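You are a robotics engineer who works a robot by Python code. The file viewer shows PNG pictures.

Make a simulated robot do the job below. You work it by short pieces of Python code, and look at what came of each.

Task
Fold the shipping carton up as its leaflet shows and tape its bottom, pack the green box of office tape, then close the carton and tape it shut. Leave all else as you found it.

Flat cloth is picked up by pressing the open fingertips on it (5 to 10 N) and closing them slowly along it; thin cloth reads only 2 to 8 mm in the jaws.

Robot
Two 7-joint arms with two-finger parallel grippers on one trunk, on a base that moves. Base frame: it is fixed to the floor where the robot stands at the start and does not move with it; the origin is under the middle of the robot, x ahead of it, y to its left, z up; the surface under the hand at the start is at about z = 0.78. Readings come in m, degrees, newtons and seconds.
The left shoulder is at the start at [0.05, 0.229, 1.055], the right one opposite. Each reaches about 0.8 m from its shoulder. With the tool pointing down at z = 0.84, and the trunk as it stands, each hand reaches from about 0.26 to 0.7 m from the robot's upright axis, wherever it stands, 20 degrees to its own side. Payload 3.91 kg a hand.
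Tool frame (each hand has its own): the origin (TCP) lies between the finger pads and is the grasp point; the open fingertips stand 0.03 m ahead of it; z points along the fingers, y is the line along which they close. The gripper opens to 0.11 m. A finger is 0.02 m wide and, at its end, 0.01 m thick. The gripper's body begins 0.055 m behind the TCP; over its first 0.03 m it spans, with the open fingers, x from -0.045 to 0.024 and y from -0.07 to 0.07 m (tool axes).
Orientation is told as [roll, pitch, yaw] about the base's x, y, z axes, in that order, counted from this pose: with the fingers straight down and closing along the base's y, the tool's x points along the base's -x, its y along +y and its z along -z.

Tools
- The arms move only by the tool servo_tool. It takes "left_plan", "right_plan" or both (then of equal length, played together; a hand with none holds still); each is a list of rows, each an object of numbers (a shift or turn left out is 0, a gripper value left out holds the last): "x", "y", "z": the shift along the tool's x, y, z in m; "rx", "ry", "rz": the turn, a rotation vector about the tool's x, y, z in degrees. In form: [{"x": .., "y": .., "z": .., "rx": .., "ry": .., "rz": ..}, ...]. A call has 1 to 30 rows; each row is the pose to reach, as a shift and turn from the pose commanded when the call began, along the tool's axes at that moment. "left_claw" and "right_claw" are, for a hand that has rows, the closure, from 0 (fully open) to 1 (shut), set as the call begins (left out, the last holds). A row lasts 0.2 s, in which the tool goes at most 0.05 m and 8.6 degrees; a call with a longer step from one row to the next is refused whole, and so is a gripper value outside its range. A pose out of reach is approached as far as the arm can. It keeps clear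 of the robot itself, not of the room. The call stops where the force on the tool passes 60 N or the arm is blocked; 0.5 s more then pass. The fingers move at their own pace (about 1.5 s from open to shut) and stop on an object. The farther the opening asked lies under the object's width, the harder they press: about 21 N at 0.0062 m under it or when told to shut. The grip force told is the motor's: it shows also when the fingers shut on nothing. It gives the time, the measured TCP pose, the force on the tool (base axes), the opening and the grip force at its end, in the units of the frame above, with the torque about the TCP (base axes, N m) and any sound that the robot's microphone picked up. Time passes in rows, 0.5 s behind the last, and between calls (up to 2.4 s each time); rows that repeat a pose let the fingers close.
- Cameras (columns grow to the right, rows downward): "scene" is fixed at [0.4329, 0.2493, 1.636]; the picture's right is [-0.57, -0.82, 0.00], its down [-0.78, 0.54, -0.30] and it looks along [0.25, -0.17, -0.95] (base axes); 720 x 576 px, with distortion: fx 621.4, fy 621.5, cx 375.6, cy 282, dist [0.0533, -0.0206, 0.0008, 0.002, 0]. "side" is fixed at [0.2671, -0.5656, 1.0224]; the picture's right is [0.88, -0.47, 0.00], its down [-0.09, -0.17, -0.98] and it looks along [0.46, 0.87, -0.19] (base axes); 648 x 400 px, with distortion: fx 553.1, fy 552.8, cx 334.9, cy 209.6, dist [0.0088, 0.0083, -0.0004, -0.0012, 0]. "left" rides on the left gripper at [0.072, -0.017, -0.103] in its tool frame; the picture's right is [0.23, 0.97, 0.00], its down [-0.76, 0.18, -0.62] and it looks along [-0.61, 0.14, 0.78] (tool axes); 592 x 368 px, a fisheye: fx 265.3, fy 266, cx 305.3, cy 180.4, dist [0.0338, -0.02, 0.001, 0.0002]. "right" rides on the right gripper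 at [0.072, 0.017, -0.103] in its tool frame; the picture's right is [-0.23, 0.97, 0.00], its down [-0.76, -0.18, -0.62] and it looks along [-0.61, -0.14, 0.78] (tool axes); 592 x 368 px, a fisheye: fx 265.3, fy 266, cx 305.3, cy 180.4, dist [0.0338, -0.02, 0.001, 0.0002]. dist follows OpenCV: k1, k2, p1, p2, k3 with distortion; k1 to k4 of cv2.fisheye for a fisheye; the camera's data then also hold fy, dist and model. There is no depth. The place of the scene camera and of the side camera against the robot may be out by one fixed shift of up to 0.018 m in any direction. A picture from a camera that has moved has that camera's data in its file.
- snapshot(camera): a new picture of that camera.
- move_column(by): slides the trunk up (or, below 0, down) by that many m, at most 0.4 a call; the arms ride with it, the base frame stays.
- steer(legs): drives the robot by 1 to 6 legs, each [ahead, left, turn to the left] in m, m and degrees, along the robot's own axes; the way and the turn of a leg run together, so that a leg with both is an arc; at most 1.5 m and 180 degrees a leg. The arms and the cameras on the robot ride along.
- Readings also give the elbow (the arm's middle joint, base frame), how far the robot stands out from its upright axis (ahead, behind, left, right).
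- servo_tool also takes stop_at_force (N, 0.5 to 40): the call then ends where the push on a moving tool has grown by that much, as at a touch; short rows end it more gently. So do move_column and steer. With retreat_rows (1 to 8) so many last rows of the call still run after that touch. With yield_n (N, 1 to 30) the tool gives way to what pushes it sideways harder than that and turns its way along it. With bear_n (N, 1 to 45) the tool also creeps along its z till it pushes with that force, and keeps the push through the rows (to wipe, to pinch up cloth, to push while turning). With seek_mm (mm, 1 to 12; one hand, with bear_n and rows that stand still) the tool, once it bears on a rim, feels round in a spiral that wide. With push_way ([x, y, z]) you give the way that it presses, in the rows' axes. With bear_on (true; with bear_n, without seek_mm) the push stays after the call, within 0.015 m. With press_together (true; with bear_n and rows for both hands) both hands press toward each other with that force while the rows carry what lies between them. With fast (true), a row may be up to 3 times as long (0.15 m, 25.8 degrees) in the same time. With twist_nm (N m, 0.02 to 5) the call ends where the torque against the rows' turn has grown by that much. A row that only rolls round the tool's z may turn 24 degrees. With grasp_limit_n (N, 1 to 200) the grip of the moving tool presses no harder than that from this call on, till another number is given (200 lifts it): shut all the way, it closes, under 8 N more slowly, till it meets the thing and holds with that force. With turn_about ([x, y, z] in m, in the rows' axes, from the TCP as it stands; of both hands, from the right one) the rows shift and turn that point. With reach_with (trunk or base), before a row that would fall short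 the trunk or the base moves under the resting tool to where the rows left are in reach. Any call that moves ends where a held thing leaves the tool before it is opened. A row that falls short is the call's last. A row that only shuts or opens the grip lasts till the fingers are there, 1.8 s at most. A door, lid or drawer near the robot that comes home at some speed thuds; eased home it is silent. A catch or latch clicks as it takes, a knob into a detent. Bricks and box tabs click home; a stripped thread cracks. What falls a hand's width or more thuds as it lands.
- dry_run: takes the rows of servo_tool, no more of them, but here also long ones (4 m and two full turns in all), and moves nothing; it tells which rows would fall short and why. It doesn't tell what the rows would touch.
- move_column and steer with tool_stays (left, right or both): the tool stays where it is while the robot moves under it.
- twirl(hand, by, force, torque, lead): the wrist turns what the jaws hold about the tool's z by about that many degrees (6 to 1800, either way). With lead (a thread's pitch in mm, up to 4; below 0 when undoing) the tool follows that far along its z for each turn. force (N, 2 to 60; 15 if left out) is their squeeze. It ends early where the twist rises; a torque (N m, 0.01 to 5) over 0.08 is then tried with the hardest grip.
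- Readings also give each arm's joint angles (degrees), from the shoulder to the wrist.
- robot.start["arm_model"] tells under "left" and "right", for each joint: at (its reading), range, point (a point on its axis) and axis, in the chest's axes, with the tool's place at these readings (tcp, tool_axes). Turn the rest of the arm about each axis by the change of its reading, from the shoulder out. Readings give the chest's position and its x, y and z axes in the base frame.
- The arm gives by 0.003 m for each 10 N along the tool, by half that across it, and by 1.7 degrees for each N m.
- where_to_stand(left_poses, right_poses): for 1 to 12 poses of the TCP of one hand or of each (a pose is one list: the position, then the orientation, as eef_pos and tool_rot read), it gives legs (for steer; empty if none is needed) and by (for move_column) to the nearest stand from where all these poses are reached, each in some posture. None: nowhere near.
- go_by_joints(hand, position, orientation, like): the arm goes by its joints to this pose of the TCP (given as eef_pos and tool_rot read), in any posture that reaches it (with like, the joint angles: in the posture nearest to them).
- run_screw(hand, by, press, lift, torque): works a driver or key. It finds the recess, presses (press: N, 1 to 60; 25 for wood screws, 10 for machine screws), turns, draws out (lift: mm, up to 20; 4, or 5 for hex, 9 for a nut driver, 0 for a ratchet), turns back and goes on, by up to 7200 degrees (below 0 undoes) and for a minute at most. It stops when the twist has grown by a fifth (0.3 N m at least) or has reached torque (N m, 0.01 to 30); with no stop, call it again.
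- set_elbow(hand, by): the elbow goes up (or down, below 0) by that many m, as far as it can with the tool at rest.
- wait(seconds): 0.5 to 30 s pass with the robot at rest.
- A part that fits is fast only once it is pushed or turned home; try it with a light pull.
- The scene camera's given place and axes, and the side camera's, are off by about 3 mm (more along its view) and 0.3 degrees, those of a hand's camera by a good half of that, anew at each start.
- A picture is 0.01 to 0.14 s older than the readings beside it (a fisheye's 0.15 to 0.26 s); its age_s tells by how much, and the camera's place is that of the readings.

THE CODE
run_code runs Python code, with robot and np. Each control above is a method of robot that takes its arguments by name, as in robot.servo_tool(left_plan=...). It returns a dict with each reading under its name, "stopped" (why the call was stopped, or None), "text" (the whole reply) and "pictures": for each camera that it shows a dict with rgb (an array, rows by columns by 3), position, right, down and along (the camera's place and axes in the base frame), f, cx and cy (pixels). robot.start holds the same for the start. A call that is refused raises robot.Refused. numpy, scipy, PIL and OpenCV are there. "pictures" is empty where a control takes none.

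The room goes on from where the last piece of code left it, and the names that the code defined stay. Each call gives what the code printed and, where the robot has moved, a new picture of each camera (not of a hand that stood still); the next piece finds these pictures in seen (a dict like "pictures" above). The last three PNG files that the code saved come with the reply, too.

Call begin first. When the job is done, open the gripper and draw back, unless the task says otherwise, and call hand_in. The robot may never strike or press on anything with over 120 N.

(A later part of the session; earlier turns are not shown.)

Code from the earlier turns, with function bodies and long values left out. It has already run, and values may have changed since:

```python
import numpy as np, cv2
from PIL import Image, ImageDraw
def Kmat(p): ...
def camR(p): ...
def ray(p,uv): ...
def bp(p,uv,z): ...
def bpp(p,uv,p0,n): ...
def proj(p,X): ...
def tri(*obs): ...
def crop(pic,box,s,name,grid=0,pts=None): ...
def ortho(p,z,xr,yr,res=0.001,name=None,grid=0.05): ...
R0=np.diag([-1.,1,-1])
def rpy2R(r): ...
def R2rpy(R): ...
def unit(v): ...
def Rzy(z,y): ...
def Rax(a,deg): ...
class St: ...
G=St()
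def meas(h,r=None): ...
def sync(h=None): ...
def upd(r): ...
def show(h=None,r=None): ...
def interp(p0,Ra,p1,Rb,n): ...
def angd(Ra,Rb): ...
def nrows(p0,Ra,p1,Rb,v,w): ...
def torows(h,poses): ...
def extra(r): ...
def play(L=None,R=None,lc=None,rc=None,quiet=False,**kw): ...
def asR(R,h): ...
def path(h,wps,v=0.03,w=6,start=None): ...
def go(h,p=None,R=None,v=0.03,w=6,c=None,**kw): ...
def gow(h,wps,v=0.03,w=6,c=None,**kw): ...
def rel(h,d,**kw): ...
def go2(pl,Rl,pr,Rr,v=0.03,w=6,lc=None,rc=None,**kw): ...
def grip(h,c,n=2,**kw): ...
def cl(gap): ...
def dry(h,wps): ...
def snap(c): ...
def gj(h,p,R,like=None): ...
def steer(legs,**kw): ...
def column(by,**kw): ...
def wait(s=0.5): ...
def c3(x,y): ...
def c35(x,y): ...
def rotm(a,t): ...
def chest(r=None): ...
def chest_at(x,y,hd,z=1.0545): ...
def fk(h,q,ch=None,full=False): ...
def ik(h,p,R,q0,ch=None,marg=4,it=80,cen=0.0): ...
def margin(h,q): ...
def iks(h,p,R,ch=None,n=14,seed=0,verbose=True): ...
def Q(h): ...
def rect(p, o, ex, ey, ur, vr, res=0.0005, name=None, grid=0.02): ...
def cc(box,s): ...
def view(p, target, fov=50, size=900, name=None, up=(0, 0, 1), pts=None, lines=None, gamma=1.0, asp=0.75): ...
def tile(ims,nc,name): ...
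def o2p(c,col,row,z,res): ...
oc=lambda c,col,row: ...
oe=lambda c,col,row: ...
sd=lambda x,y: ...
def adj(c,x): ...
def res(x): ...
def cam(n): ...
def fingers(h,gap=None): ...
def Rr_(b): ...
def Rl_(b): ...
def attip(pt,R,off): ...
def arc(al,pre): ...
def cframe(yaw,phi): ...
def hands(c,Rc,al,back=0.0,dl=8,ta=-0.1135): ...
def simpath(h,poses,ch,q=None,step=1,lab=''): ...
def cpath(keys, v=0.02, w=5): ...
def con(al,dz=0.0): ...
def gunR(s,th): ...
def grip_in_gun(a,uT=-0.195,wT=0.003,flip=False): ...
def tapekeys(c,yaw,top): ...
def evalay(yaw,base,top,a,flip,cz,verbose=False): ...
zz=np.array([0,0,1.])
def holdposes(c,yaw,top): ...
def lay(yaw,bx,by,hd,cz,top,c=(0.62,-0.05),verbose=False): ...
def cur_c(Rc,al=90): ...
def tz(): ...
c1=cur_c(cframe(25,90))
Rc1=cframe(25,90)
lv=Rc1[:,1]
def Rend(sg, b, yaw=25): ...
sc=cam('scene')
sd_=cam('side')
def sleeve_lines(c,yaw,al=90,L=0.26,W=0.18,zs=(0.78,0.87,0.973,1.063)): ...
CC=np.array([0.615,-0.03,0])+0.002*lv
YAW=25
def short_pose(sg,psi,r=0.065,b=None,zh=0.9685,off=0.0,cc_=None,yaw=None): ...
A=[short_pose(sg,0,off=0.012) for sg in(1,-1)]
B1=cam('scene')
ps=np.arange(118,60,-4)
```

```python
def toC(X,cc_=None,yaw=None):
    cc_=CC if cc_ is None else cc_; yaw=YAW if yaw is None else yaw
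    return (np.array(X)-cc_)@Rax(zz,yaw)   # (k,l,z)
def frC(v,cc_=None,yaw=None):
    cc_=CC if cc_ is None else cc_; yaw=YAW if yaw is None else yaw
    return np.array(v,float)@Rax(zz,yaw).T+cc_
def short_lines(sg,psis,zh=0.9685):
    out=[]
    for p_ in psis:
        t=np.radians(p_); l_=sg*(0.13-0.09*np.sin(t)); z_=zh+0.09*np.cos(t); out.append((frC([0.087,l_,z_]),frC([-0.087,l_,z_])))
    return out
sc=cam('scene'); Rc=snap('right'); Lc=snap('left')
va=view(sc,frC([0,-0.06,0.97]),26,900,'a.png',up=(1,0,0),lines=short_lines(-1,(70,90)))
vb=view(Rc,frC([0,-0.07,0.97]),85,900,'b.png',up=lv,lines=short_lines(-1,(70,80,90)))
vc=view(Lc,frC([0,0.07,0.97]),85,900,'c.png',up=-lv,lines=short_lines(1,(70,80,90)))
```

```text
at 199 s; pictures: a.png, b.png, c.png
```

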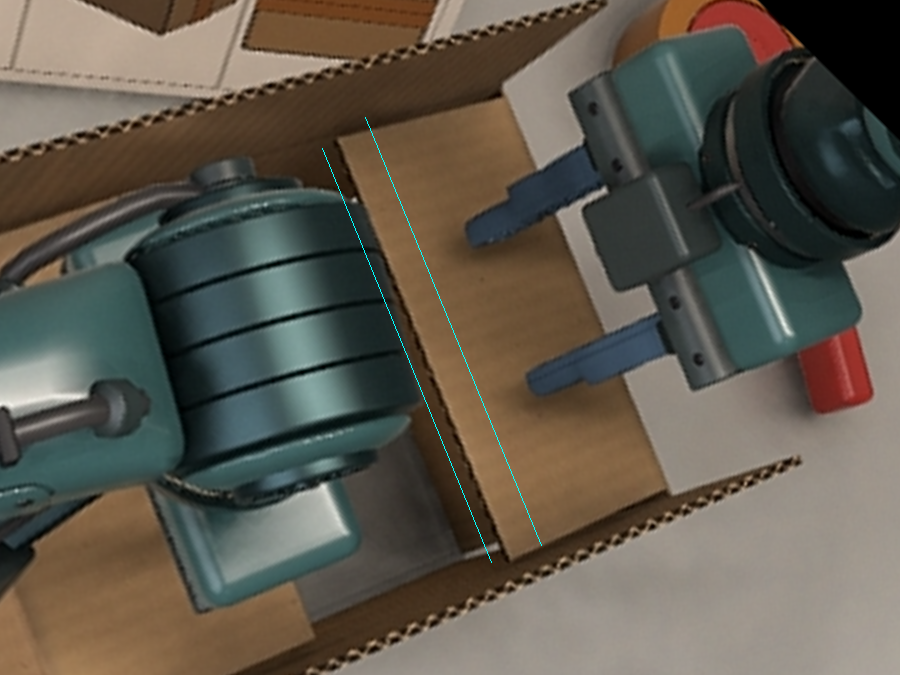

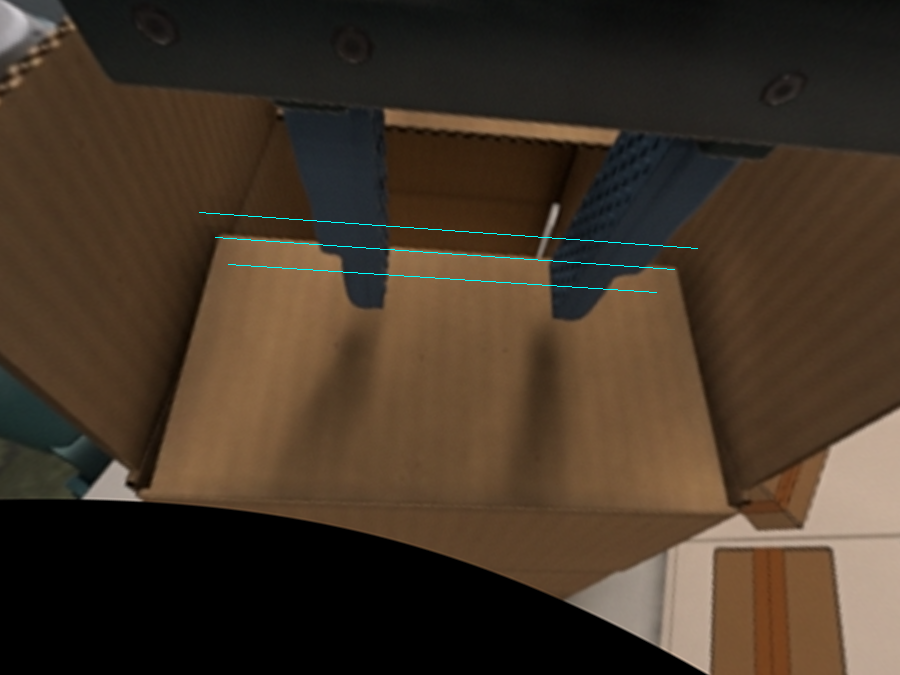

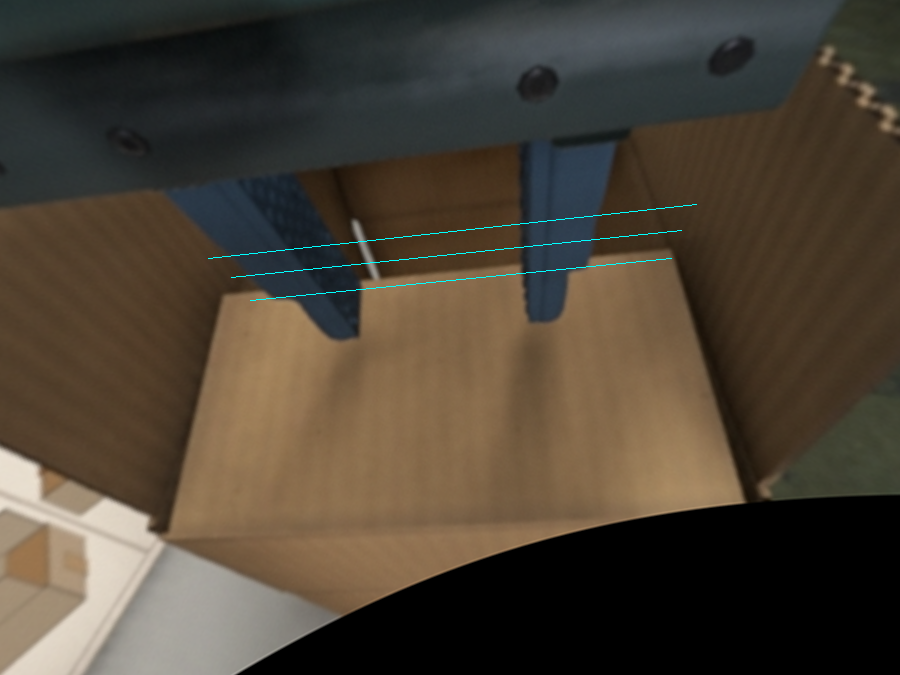

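```python
CC=CC+0.003*lv
ps=np.r_[np.arange(66,128,4),130,131]
play([short_pose(1,p_) for p_ in ps],[short_pose(-1,p_) for p_ in ps],quiet=True); show()
ps=np.arange(126,60,-4)
play([short_pose(1,p_) for p_ in ps],[short_pose(-1,p_) for p_ in ps],quiet=True); wait(2)
sc=cam('scene'); Rc=snap('right'); Lc=snap('left')
va=view(sc,frC([0,-0.06,0.97]),26,700,'a.png',up=(1,0,0),lines=short_lines(-1,(80,90)))
vb=view(Rc,frC([0,-0.07,0.97]),85,700,'b.png',up=lv,lines=short_lines(-1,(80,90,100)))
vc=view(Lc,frC([0,0.07,0.97]),85,700,'c.png',up=-lv,lines=short_lines(1,(80,90,100)))
```

```text
L p [0.5772, 0.0472, 0.963] rpy [-0.2, -10.2, -65.0] F [1.5, -3.2, 2.8] T [-0.08, -0.02, 0.01] gap 0.0506 gf 0.0 J [85.4, 27.7, -84.1, 98.5, 85.7, -84.1, 5.8]
R p [0.6473, -0.0965, 0.9638] rpy [0.0, -10.1, 115.2] F [-1.0, 2.3, 3.4] T [0.07, -0.01, -0.02] gap 0.0496 gf 0.0 J [85.9, 24.2, -82.7, 74.0, 94.1, -90.2, -65.8]
at 209 s; pictures: scene, side, a.png, b.png, c.png
```

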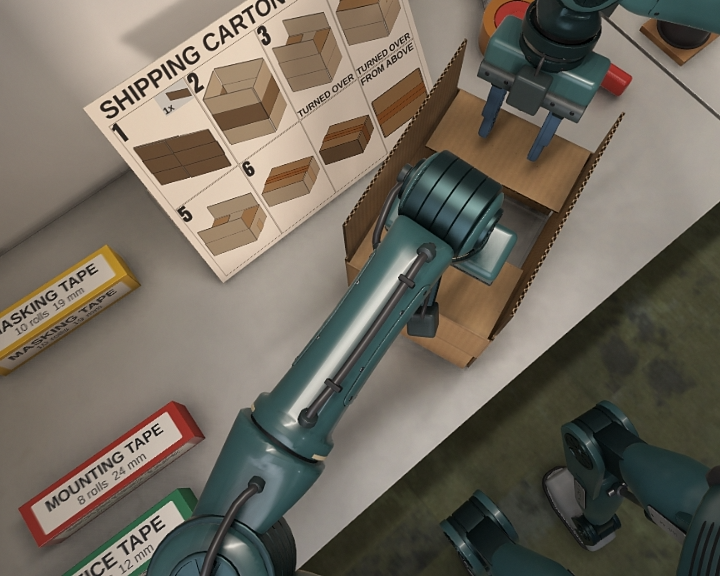

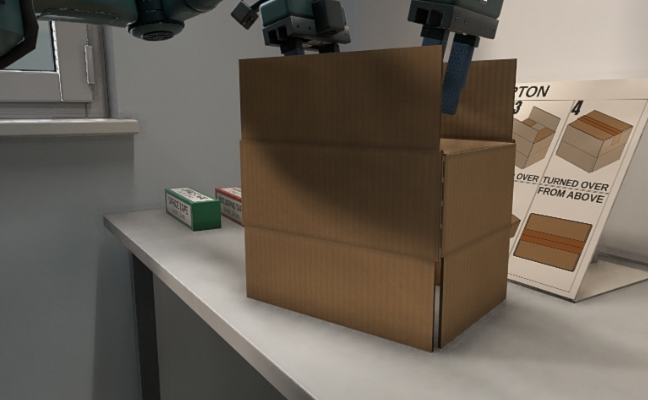

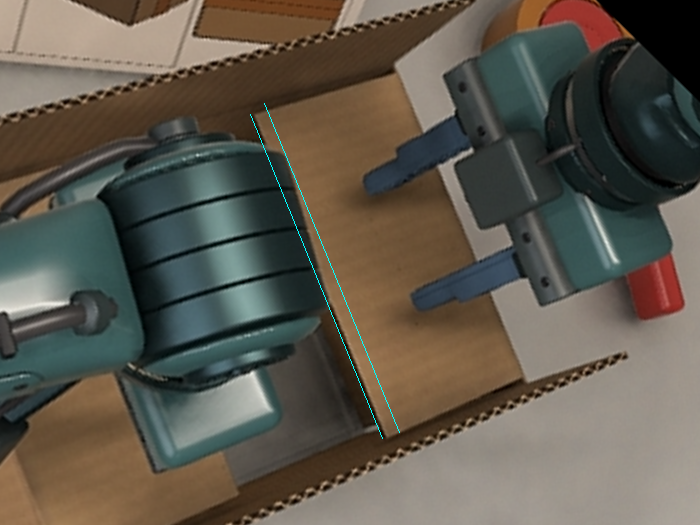

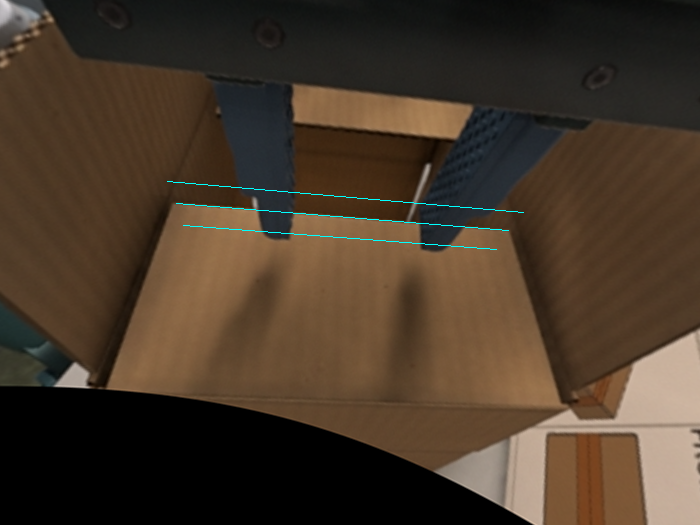

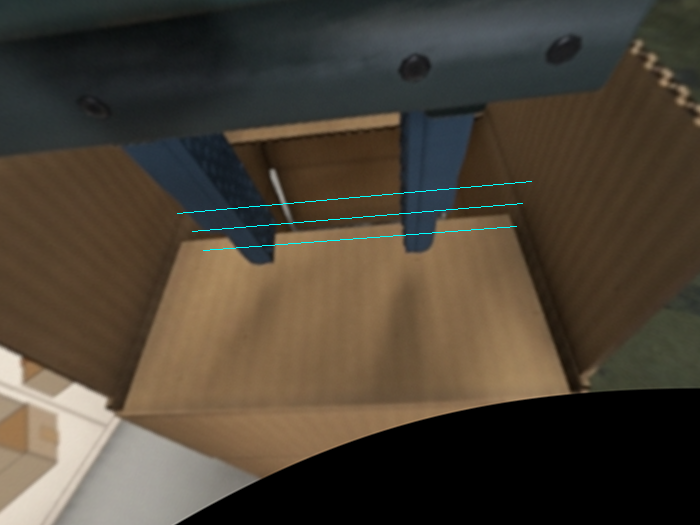

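```python
go2(G.cmd['left'][0]+0.04*lv+[0,0,0.11],None,G.cmd['right'][0]-0.04*lv+[0,0,0.11],None,quiet=True)
def Rside(sg,b,lean=0,yaw=None):  # sg=+1 far side; camera outward
    yaw=YAW if yaw is None else yaw
    k=Rax(zz,yaw)@np.array([1.,0,0]); z=-(np.cos(np.radians(b))*zz+np.sin(np.radians(b))*sg*k); x=np.cos(np.radians(b))*sg*k-np.sin(np.radians(b))*zz
    return np.array([x,np.cross(z,x),z]).T
def long_pose(sg,psi,r=0.065,b=None,zh=0.9715,off=0.0,l0=0.0,camout=True):
    k=Rax(zz,YAW)@np.array([1.,0,0]); b=12+10*np.clip(psi/90,0,1) if b is None else b
    R=Rside(sg,b)
    if not camout: R=R@Rax(zz,180)
    t=np.radians(psi); d=-sg*np.sin(t)*k+np.cos(t)*zz; n=sg*np.cos(t)*k+np.sin(t)*zz
    tip=frC([sg*0.09,l0,zh])+r*d+n*(0.0015+off+0.01*abs(R[:,0]@n))
    return tip-0.03*R[:,2],R
for base in ((0.19,0.0,0,1.2),(0.20,-0.06,-10,1.2),(0.19,-0.1,-15,1.2)):
    ch=chest_at(*base); print(base)
    simpath('left',[(long_pose(1,0,off=0.012)[0]+[0,0,0.06],long_pose(1,0)[1])]+[long_pose(1,p_) for p_ in (0,45,90)],ch)
    simpath('right',[long_pose(-1,p_) for p_ in (0,45,90)],ch)
```

```text
(0.19, 0.0, 0, 1.2)
 l 0 [0.721 0.025 1.126] [ 100.    7.  -85.   54.  106. -104. -104.] m11  [0.55 0.25 1.25]
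 l 1 [0.71  0.02  1.066] [  96.   10.  -90.   62.  106.  -96. -102.] m19  [0.55 0.26 1.23]
 l 2 [ 0.665 -0.001  1.051] [ 94.  12. -90.  71. 110. -94. -94.] m21  [0.55 0.27 1.22]
 l 3 [ 0.646 -0.01   1.005] [ 87.  12. -89.  73. 109. -91. -94.] m24  [0.55 0.27 1.19]
 r 0 [ 0.515 -0.071  1.066] [101.  34. -89. 132.  90. -86.  74.] m12  [ 0.5  -0.39  1.25]
 r 1 [ 0.561 -0.05   1.051] [100.  31. -93. 126.  82. -81.  71.] m18  [ 0.51 -0.37  1.25]
 r 2 [ 0.58  -0.041  1.005] [ 93.  31. -97. 125.  68. -77.  73.] m19  [ 0.52 -0.37  1.21]
(0.2, -0.06, -10, 1.2)
 l 0 [0.721 0.025 1.126] [ 100.   35.  -85.   79.  108. -104.  -97.] m11  [0.57 0.27 1.25]
 l 1 [0.71  0.02  1.066] [ 97.  37. -91.  85. 107. -95. -96.] m20  [0.57 0.28 1.23]
 l 2 [ 0.665 -0.001  1.051] [ 95.  38. -91.  93. 111. -92. -89.] m23  [0.57 0.29 1.22]
 l 3 [ 0.646 -0.01   1.005] [ 88.  38. -91.  95. 110. -88. -89.] m27  [0.57 0.29 1.19]
 r 0 [ 0.515 -0.071  1.066] [102.  11. -90. 119.  90. -83.  73.] m25  [ 0.5  -0.39  1.27]
 r 1 [ 0.561 -0.05   1.051] [102.   8. -94. 112.  84. -78.  70.] m31  [ 0.5  -0.37  1.26]
 r 2 [ 0.58  -0.041  1.005] [ 95.   8. -98. 111.  71. -74.  72.] m31  [ 0.51 -0.37  1.22]
(0.19, -0.1, -15, 1.2)
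 l 0 [0.721 0.025 1.126] [ 100.   48.  -84.   85.  108. -106.  -99.] m9  [0.56 0.26 1.24]
 l 1 [0.71  0.02  1.066] [ 97.  50. -91.  91. 107. -96. -98.] m19  [0.56 0.27 1.23]
 l 2 [ 0.665 -0.001  1.051] [ 95.  52. -91.  99. 111. -93. -92.] m22  [0.56 0.28 1.22]
 l 3 [ 0.646 -0.01   1.005] [ 88.  52. -91. 100. 110. -89. -92.] m26  [0.56 0.28 1.19]
 r 0 [ 0.515 -0.071  1.066] [103.  -1. -90. 108.  91. -82.  70.] m22  [ 0.48 -0.39  1.27]
 r 1 [ 0.561 -0.05   1.051] [101.  -4. -93. 100.  85. -77.  66.] m19  [ 0.48 -0.37  1.26]
 r 2 [ 0.58  -0.041  1.005] [ 94.  -5. -97.  99.  72. -73.  68.] m18  [ 0.49 -0.37  1.22]
at 210 s; pictures: scene, right, left, side
```

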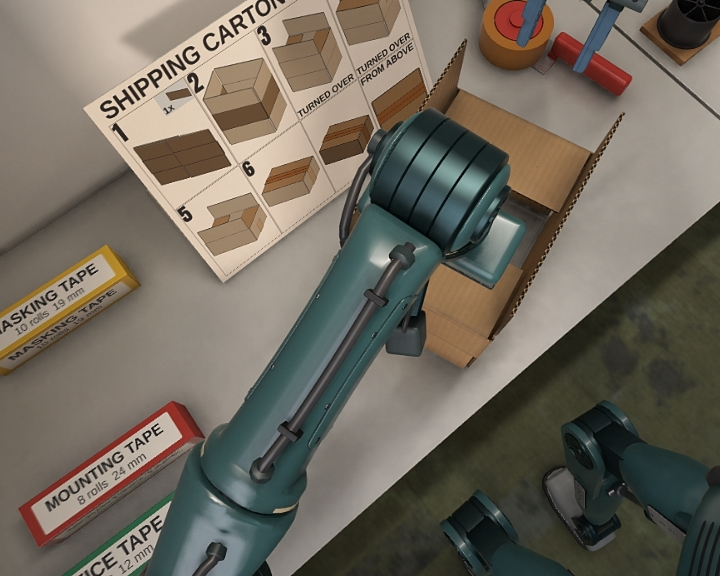

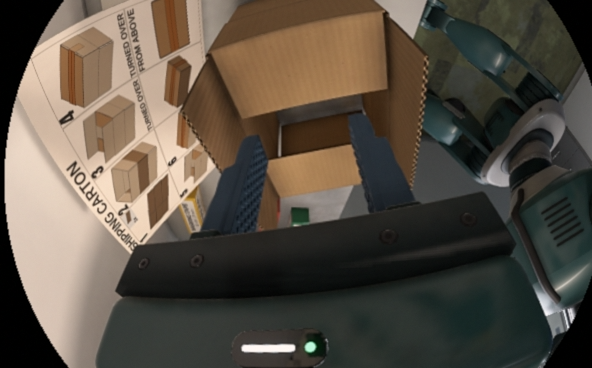

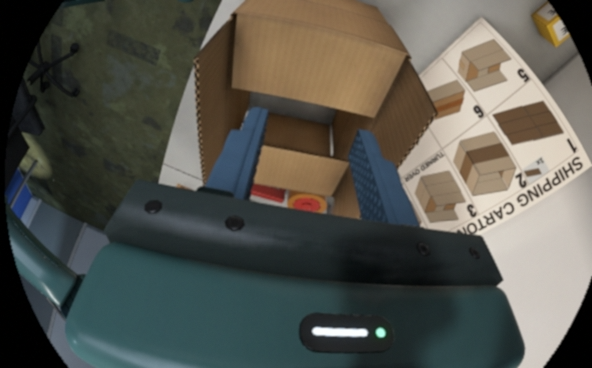

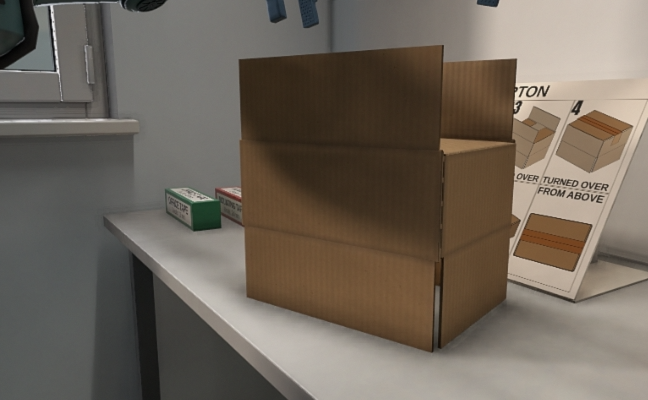

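```python
column(0.05); steer([[0.08,-0.03,-5]])
A=[long_pose(sg,0,off=0.012) for sg in(1,-1)]
dry('left',[(A[0][0]+[0,0,0.07],A[0][1]),A[0],long_pose(1,45),long_pose(1,90)])
go('left',A[0][0]+[0,0,0.07],A[0][1]); 
dry('right',[(A[1][0]+[0,0,0.07],A[1][1]),A[1]])
go('right',A[1][0]+[0,0,0.07],A[1][1])
go2(*A[0],*A[1],v=0.015,stop_at_force=4)
```

```text
None [0.1122, -0.0008, 1.2032]
None [0.1912, -0.0327, -5.2] [0.1931, -0.0345, 1.2028]
every row is in reach
L p [0.7204, 0.0259, 1.1355] rpy [-0.2, -12.4, -155.4] F [-0.3, 0.5, -0.5] T [0.01, 0.03, 0.0] gap 0.0506 gf 0.0 J [97.1, 21.7, -79.3, 67.7, 103.6, -107.4, -99.9]
every row is in reach
R p [0.5043, -0.0778, 1.1359] rpy [0.0, -12.3, 24.8] F [0.1, 0.6, 0.0] T [0.0, 0.03, 0.01] gap 0.0496 gf 0.1 J [109.1, 22.6, -82.4, 123.6, 101.3, -88.6, 72.4]
L p [0.721, 0.0258, 1.0633] rpy [-0.1, -12.2, -155.1] F [-0.3, 0.3, 0.1] T [0.0, 0.02, -0.01] gap 0.0506 gf 0.1 J [90.3, 23.6, -81.8, 71.5, 99.7, -100.5, -100.1]
R p [0.5039, -0.0776, 1.0664] rpy [0.2, -12.1, 25.0] F [0.6, 0.6, 0.2] T [0.02, 0.02, 0.01] gap 0.0496 gf 0.0 J [101.8, 22.3, -90.1, 127.7, 89.5, -83.6, 75.7]
at 223 s; pictures: scene, right, left, side
```

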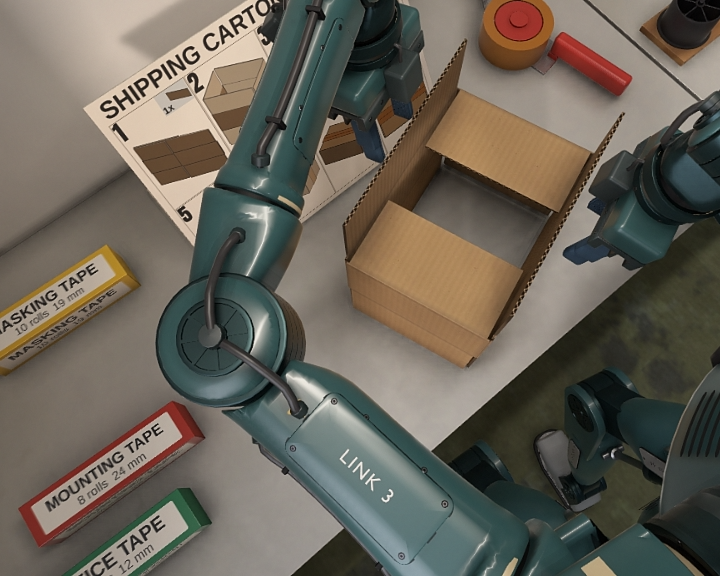

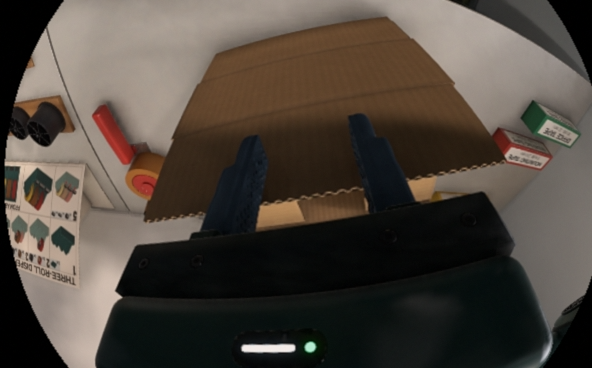

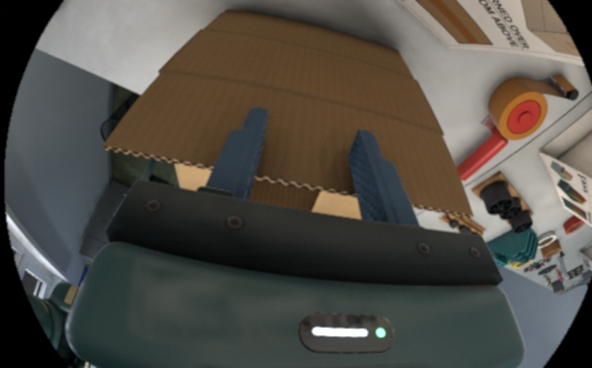

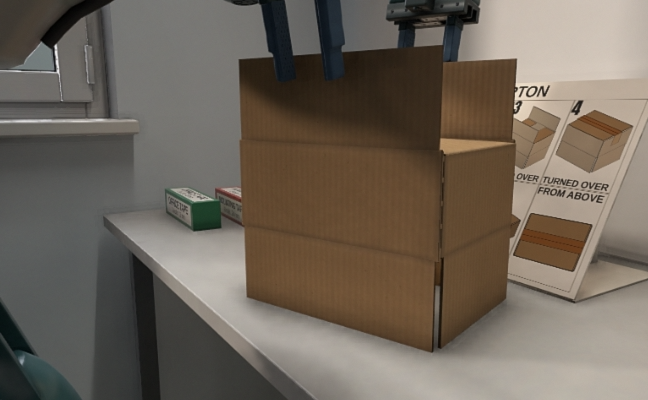

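```python
for ps in (np.arange(0,31,3),np.arange(33,61,3),np.arange(63,85,3)):
    r=play([long_pose(1,p_) for p_ in ps],[long_pose(-1,p_) for p_ in ps],stop_at_force=12,quiet=True); wait(0.5); show()
    if r['stopped']: break
```

```text
L p [0.6806, 0.0073, 1.0635] rpy [-0.1, -15.0, -154.8] F [4.3, 2.6, 3.2] T [0.11, -0.09, -0.07] gap 0.0506 gf 0.1 J [88.9, 25.3, -81.0, 80.8, 102.8, -99.1, -92.1]
R p [0.545, -0.0571, 1.0609] rpy [0.0, -15.0, 25.3] F [-4.6, -1.4, 3.1] T [-0.06, 0.01, -0.01] gap 0.0496 gf 0.1 J [100.0, 19.5, -91.7, 120.1, 84.8, -81.7, 71.2]
L p [0.6553, -0.0057, 1.0365] rpy [0.2, -18.3, -155.0] F [3.2, 2.6, 3.3] T [0.04, -0.02, -0.02] gap 0.0506 gf 0.2 J [85.2, 25.8, -80.7, 85.0, 103.6, -96.6, -89.1]
R p [0.5697, -0.0437, 1.0355] rpy [0.0, -18.3, 25.0] F [-2.5, -3.4, 2.6] T [-0.01, 0.03, -0.01] gap 0.0495 gf 0.0 J [98.3, 17.6, -95.6, 116.4, 78.4, -77.2, 70.7]
L p [0.6471, -0.009, 1.0131] rpy [0.1, -21.0, -154.8] F [1.3, 2.6, 5.0] T [0.08, -0.11, 0.0] gap 0.0506 gf 0.1 J [82.4, 25.7, -82.1, 84.8, 103.8, -94.0, -89.7]
R p [0.5783, -0.0411, 1.0116] rpy [0.0, -21.4, 25.1] F [-2.9, -0.3, 5.6] T [0.03, 0.09, 0.04] gap 0.0498 gf 0.5 J [95.4, 17.3, -98.5, 116.4, 71.2, -74.3, 72.5]
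at 232 s; pictures: scene, right, left, side
```

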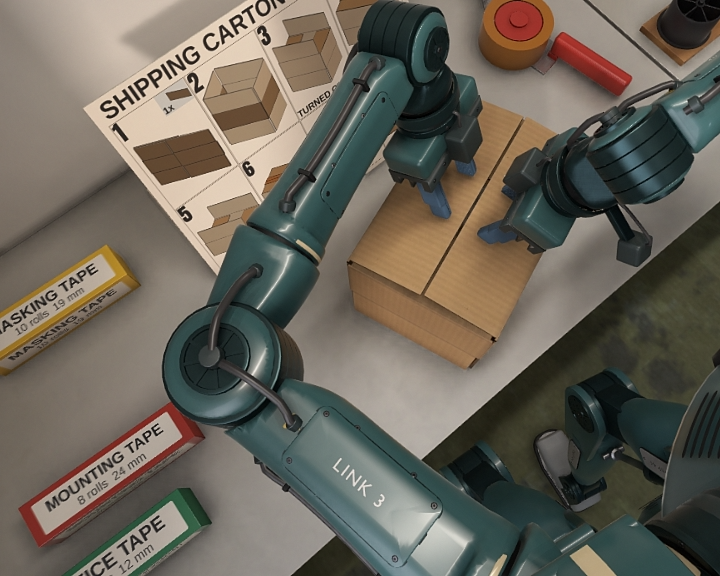

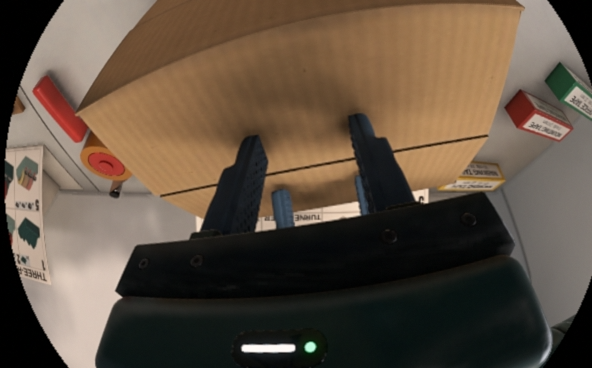

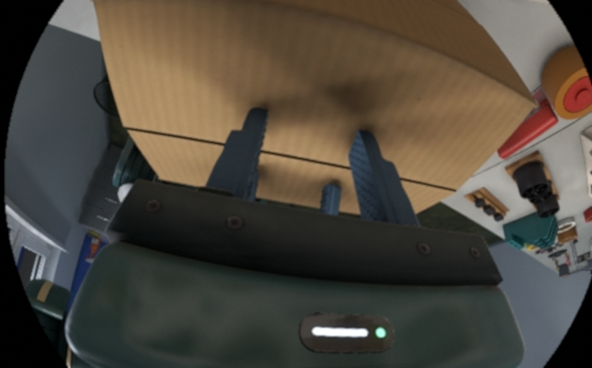

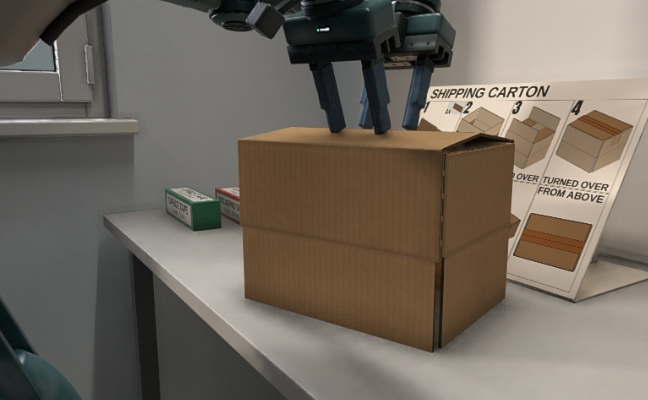

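```python
for p_ in (87,90,93,96,99):
    r=play([long_pose(1,p_)]*2,[long_pose(-1,p_)]*2,quiet=True); wait(0.5)
    print(p_,G.last['left_eef_pos'],G.last['left_contact_force'],G.last['right_eef_pos'],G.last['right_contact_force'])
    if max(G.last['left_contact_force'][2],G.last['right_contact_force'][2])>9: break
sd_=cam('side'); view(sd_,frC([0,-0.05,0.95]),26,1000,'a.png',lines=sleeve_lines(CC,25,zs=(0.973,)));
```

```text
87 [0.6468, -0.0097, 1.0098] [3.0, 1.2, 4.0] [0.5789, -0.041, 1.0092] [-2.0, 0.4, 4.2]
90 [0.6457, -0.0096, 1.0063] [1.9, -0.6, 4.1] [0.5781, -0.0407, 1.0075] [-1.7, -0.5, 4.1]
  !! right off by [-0.0011 -0.0002  0.004 ] 0.4
93 [0.645, -0.009, 1.0046] [2.2, 2.1, 7.0] [0.5791, -0.0409, 1.0056] [-2.6, -1.0, 7.6]
  !! left off by [-0.0006  0.0013  0.0058] 0.4
  !! right off by [-0.0013 -0.0002  0.0067] 0.6
96 [0.645, -0.009, 1.0044] [1.4, 0.4, 9.6] [0.579, -0.0409, 1.0054] [-2.5, -1.4, 12.7]
at 236 s; pictures: scene, right, left, side, a.png
```

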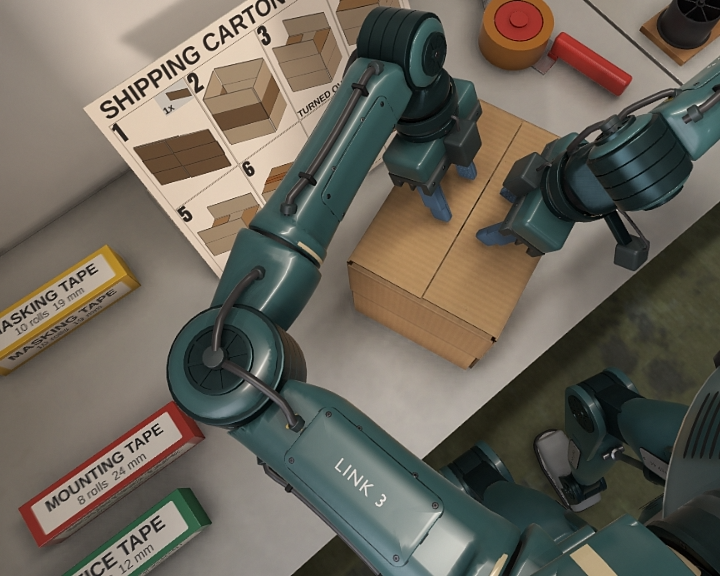

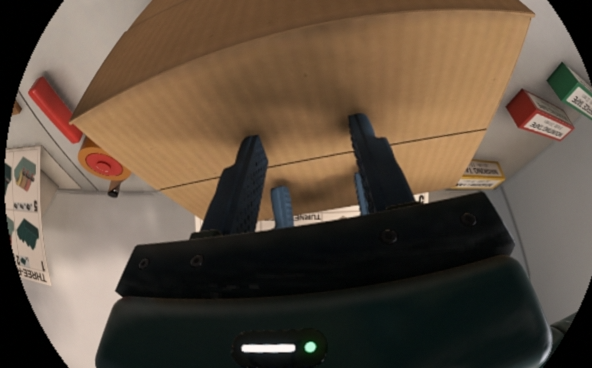

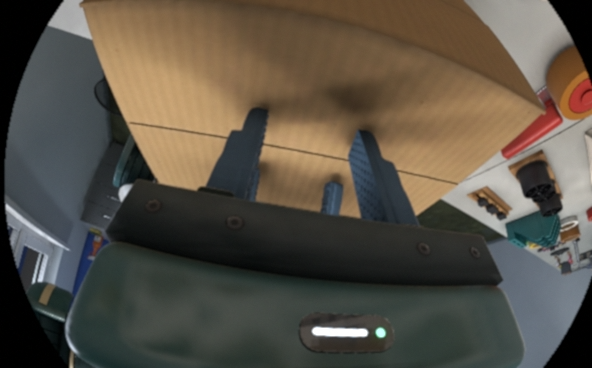

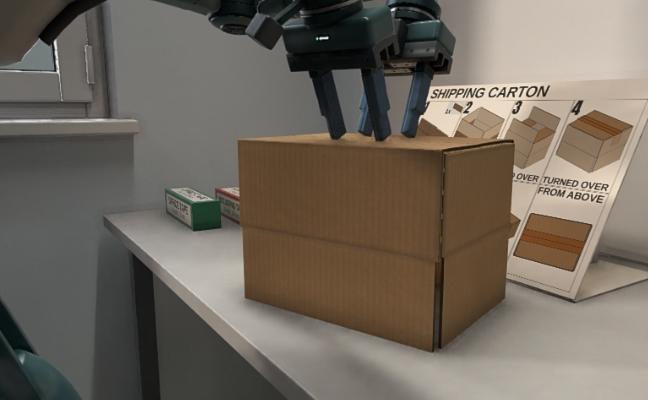

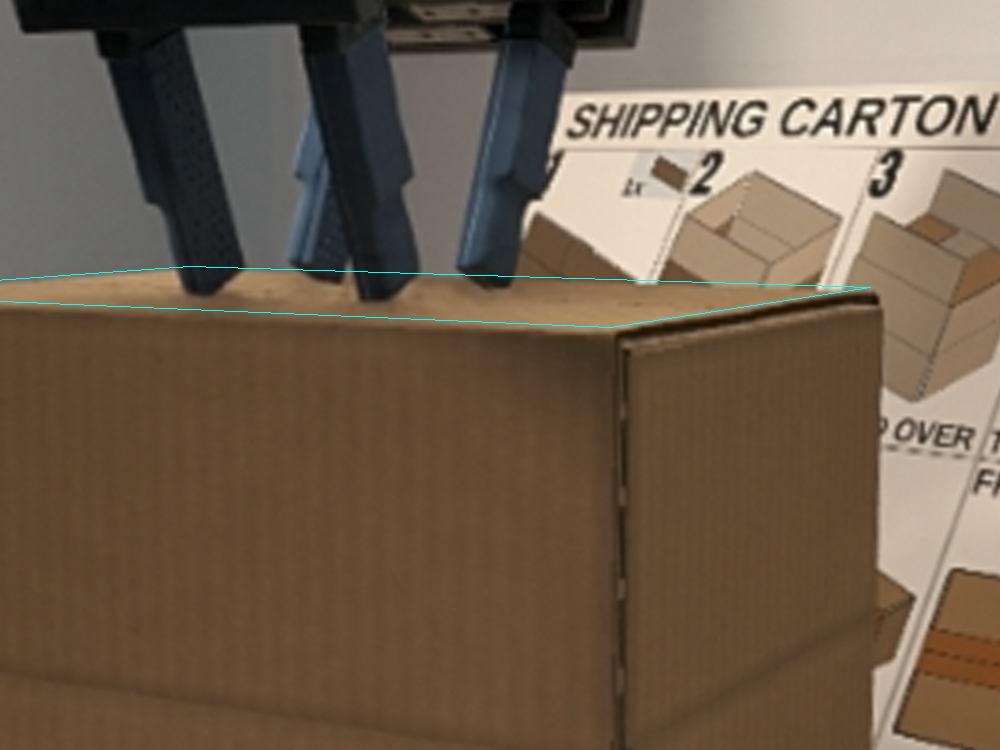

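```python
wait(8); show()
ps=np.arange(92,30,-4)
play([long_pose(1,p_) for p_ in ps],[long_pose(-1,p_) for p_ in ps],quiet=True)
go2(G.cmd['left'][0]+[0,0,0.07],None,G.cmd['right'][0]+[0,0,0.07],None,quiet=True)
def long_lines(psis,zh=0.9715):
    out=[]
    for sg in(1,-1):
      for p_ in psis:
        t=np.radians(p_); k_=sg*(0.09-0.089*np.sin(t)); z_=zh+0.089*np.cos(t); out.append((frC([k_,-0.127,z_]),frC([sg*0.09,-0.127,zh])))
    return out
sd_=cam('side'); view(sd_,frC([0,-0.05,0.97]),26,1000,'a.png',lines=long_lines((50,60,70)));
```

```text
L p [0.645, -0.009, 1.0044] rpy [0.3, -22.0, -155.3] F [1.7, 0.1, 10.6] T [0.11, 0.0, -0.07] gap 0.05 gf 0.1 J [81.3, 25.6, -82.1, 84.1, 103.9, -93.7, -90.8]
R p [0.579, -0.0409, 1.0054] rpy [-0.1, -22.5, 25.4] F [-1.8, -0.9, 12.9] T [0.06, 0.06, 0.01] gap 0.0498 gf 0.2 J [94.4, 17.4, -99.3, 116.9, 68.4, -73.7, 73.4]
at 249 s; pictures: scene, right, left, side, a.png
```

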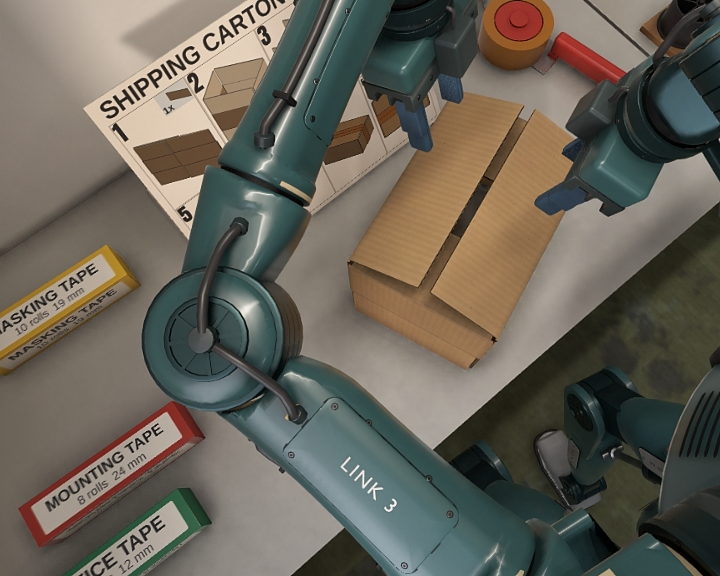

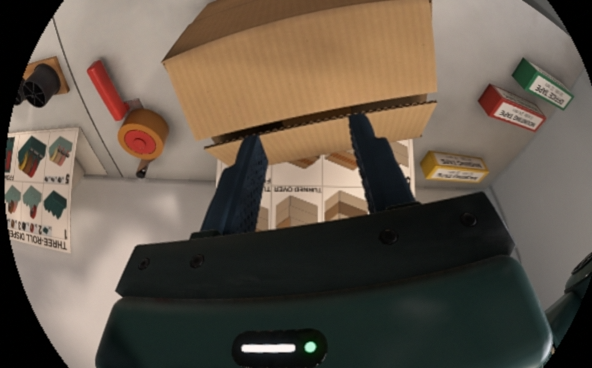

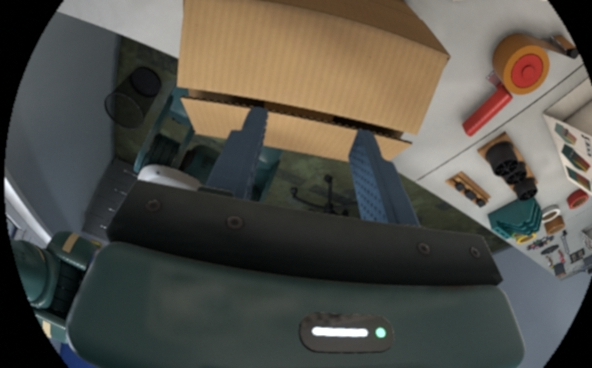

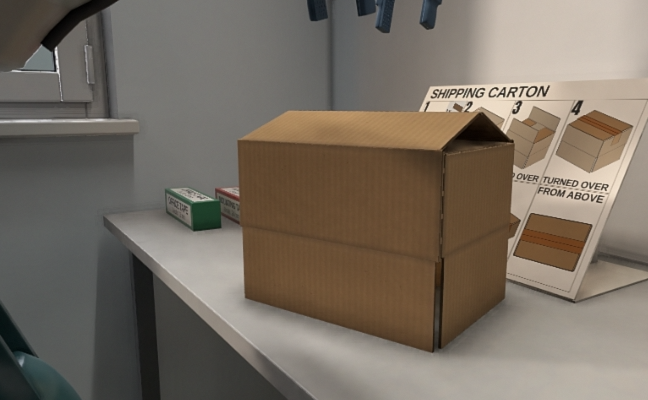

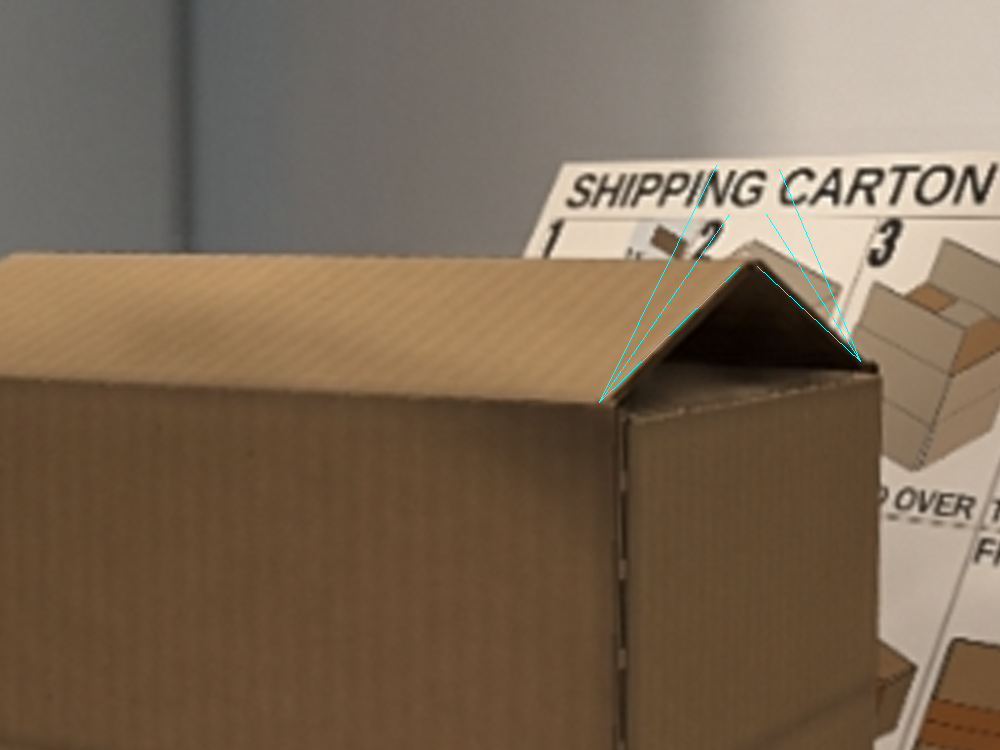

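```python
gow('left',[([0.62,0.15,1.14],Rax(zz,-110)@R0),([0.56,0.24,1.10],Rend(1,25))],quiet=True)
GO=np.array([0.975,-0.358,0.808]); GR=Rax(zz,14.5)
pg,Rg=grip_in_gun(40,uT=-0.198,wT=0.007,flip=True)
pT=GO+GR@pg; RT=GR@Rg; print(pT,R2rpy(RT))
wps=[([0.56,-0.25,1.12],rpy2R([0,0,70])),([0.64,-0.36,1.04],rpy2R([0,0,140])),(pT-0.09*RT[:,2],RT)]
simpath('right',[(np.array(p),R) for p,R in wps]+[(pT,RT)],chest())
dry('right',wps+[(pT,RT)])
gow('right',wps,c=cl(0.045))
W1=snap('right')
def gun_lines(O,R):
    T=lambda u,n,w:O+R@np.array([u,n,w]); L=[]
    for w in(0.015,-0.015):
        P_=[T(-0.1695,0.0205,w),T(-0.1695,0.0415,w),T(-0.2924,0.0415,w),T(-0.2924,0.0205,w)]; L+=[(P_[i],P_[(i+1)%4]) for i in range(4)]
    ts=np.radians(np.arange(0,361,20))
    for cu,cn,r_ in((-0.105,0.060,0.054),(0,0,0.012)):
        for w in(0.025,-0.025):
            P_=[T(cu+r_*np.cos(t),cn+r_*np.sin(t),w) for t in ts]; L+=list(zip(P_[:-1],P_[1:]))
    L.append((T(-0.0114,0.0257,0.025),T(-0.0114,0.0257,-0.025)))
    return L
view(W1,pT,60,900,'a.png',up=(1,0,0),lines=gun_lines(GO,GR));
```

```text
[ 0.7755 -0.3776  0.815 ] [   0.    40.  -165.5]
 r 0 [ 0.56 -0.25  1.12] [108.  49. -91. 116. 107. -96.  -7.] m19  [ 0.41 -0.51  1.27]
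 r 1 [ 0.64 -0.36  1.04] [  97.   55.  -94.   98.   94.  -91. -103.] m24  [ 0.39 -0.53  1.22]
 r 2 [ 0.72  -0.392  0.884] [  76.   61. -104.   94.   59.  -28. -148.] m24  [ 0.36 -0.54  1.16]
 r 3 [ 0.776 -0.378  0.815] [  74.   45. -112.   71.   67.  -17. -151.] m21  [ 0.42 -0.49  1.13]
every row is in reach
R p [0.7183, -0.3924, 0.8851] rpy [0.2, 40.0, -165.4] F [0.6, -0.8, 0.2] T [0.01, 0.0, -0.04] gap 0.0447 gf 0.1 J [69.6, 61.8, -94.3, 94.1, 59.1, -31.2, -151.9]
at 260 s; pictures: scene, right, left, side, a.png
```

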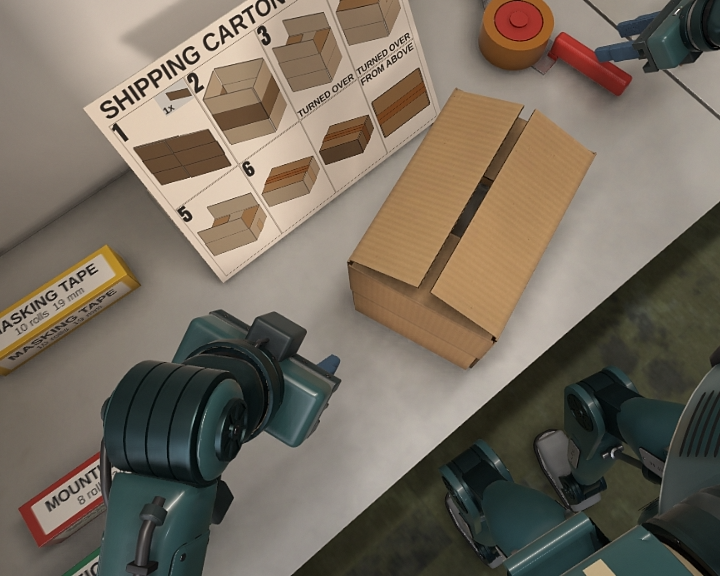

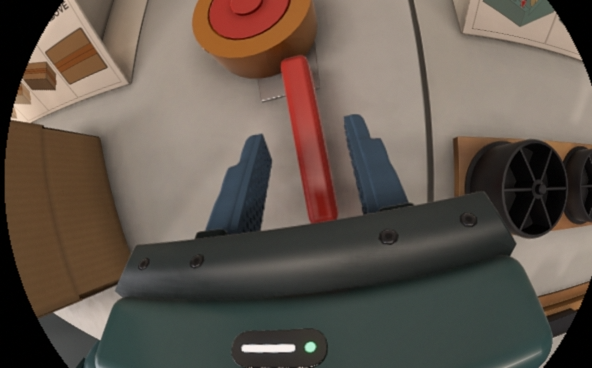

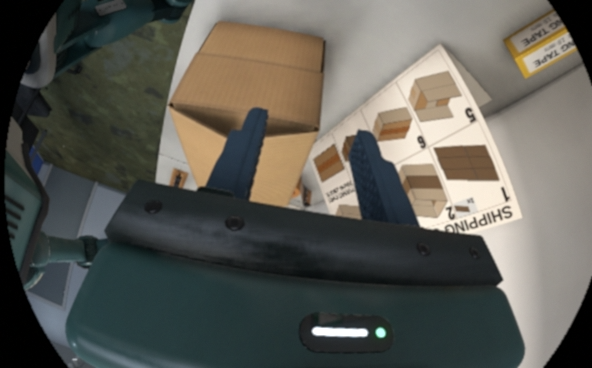

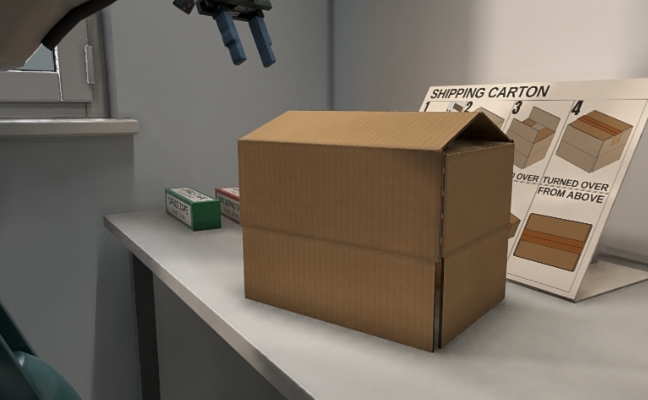

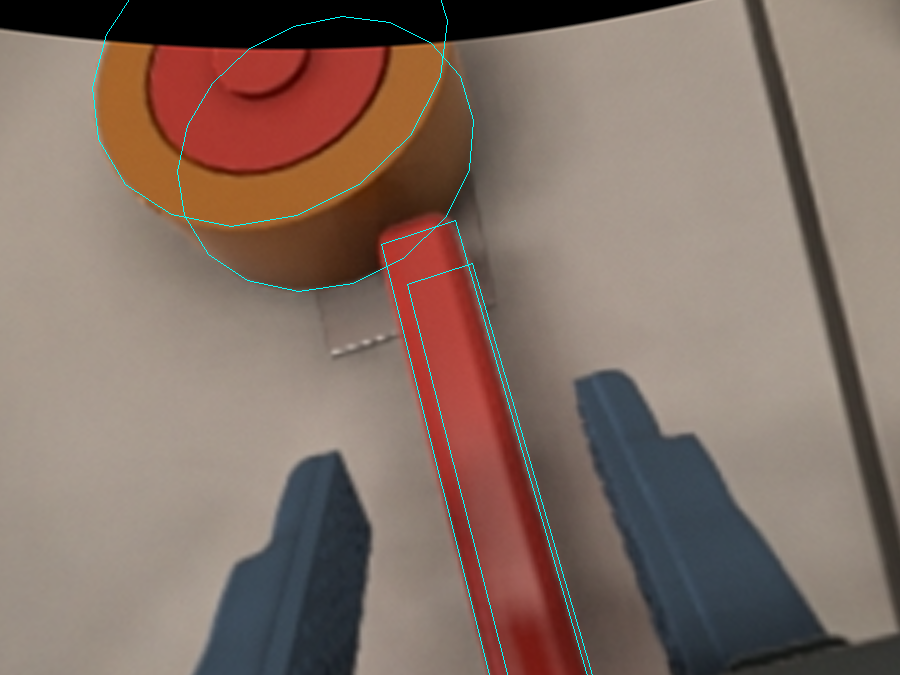

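```python
pT=pT+0.001*GR[:,1]
wait(1.0); F0=np.array(G.last['right_contact_force']); T0=np.array(G.last['right_torque']); print(F0,T0)
go('right',pT,RT,v=0.01,stop_at_force=4)
grip('right',1.0,6); wait(0.5); show('right')
PICK=(G.cmd['right'][0].copy(),G.cmd['right'][1].copy()); PICKQ=Q('right'); PICKBASE=G.last['robot x, y, heading']
W2=snap('right'); view(W2,pT,70,900,'a.png',up=(1,0,0),lines=gun_lines(GO,GR));
```

```text
[ 0.4 -0.4 -0.4] [ 0.    0.01 -0.01]
R p [0.7751, -0.3768, 0.8153] rpy [0.1, 39.8, -165.6] F [0.2, -0.3, 0.4] T [0.0, -0.01, 0.02] gap 0.0447 gf 0.1 J [66.4, 46.2, -98.0, 71.7, 65.6, -22.6, -158.3]
R p [0.7751, -0.3763, 0.8149] rpy [0.0, 39.8, -165.5] F [0.2, 1.3, -0.3] T [0.07, -0.06, 0.06] gap 0.022 gf 21.4 J [66.4, 46.2, -98.1, 71.7, 65.8, -22.5, -158.5]
R p [0.7751, -0.3763, 0.8149] rpy [0.0, 39.8, -165.5] F [0.4, 0.4, 0.2] T [0.01, 0.0, 0.05] gap 0.022 gf 21.0 J [66.4, 46.2, -98.1, 71.7, 65.8, -22.5, -158.5]
at 268 s; pictures: scene, right, side, a.png
```

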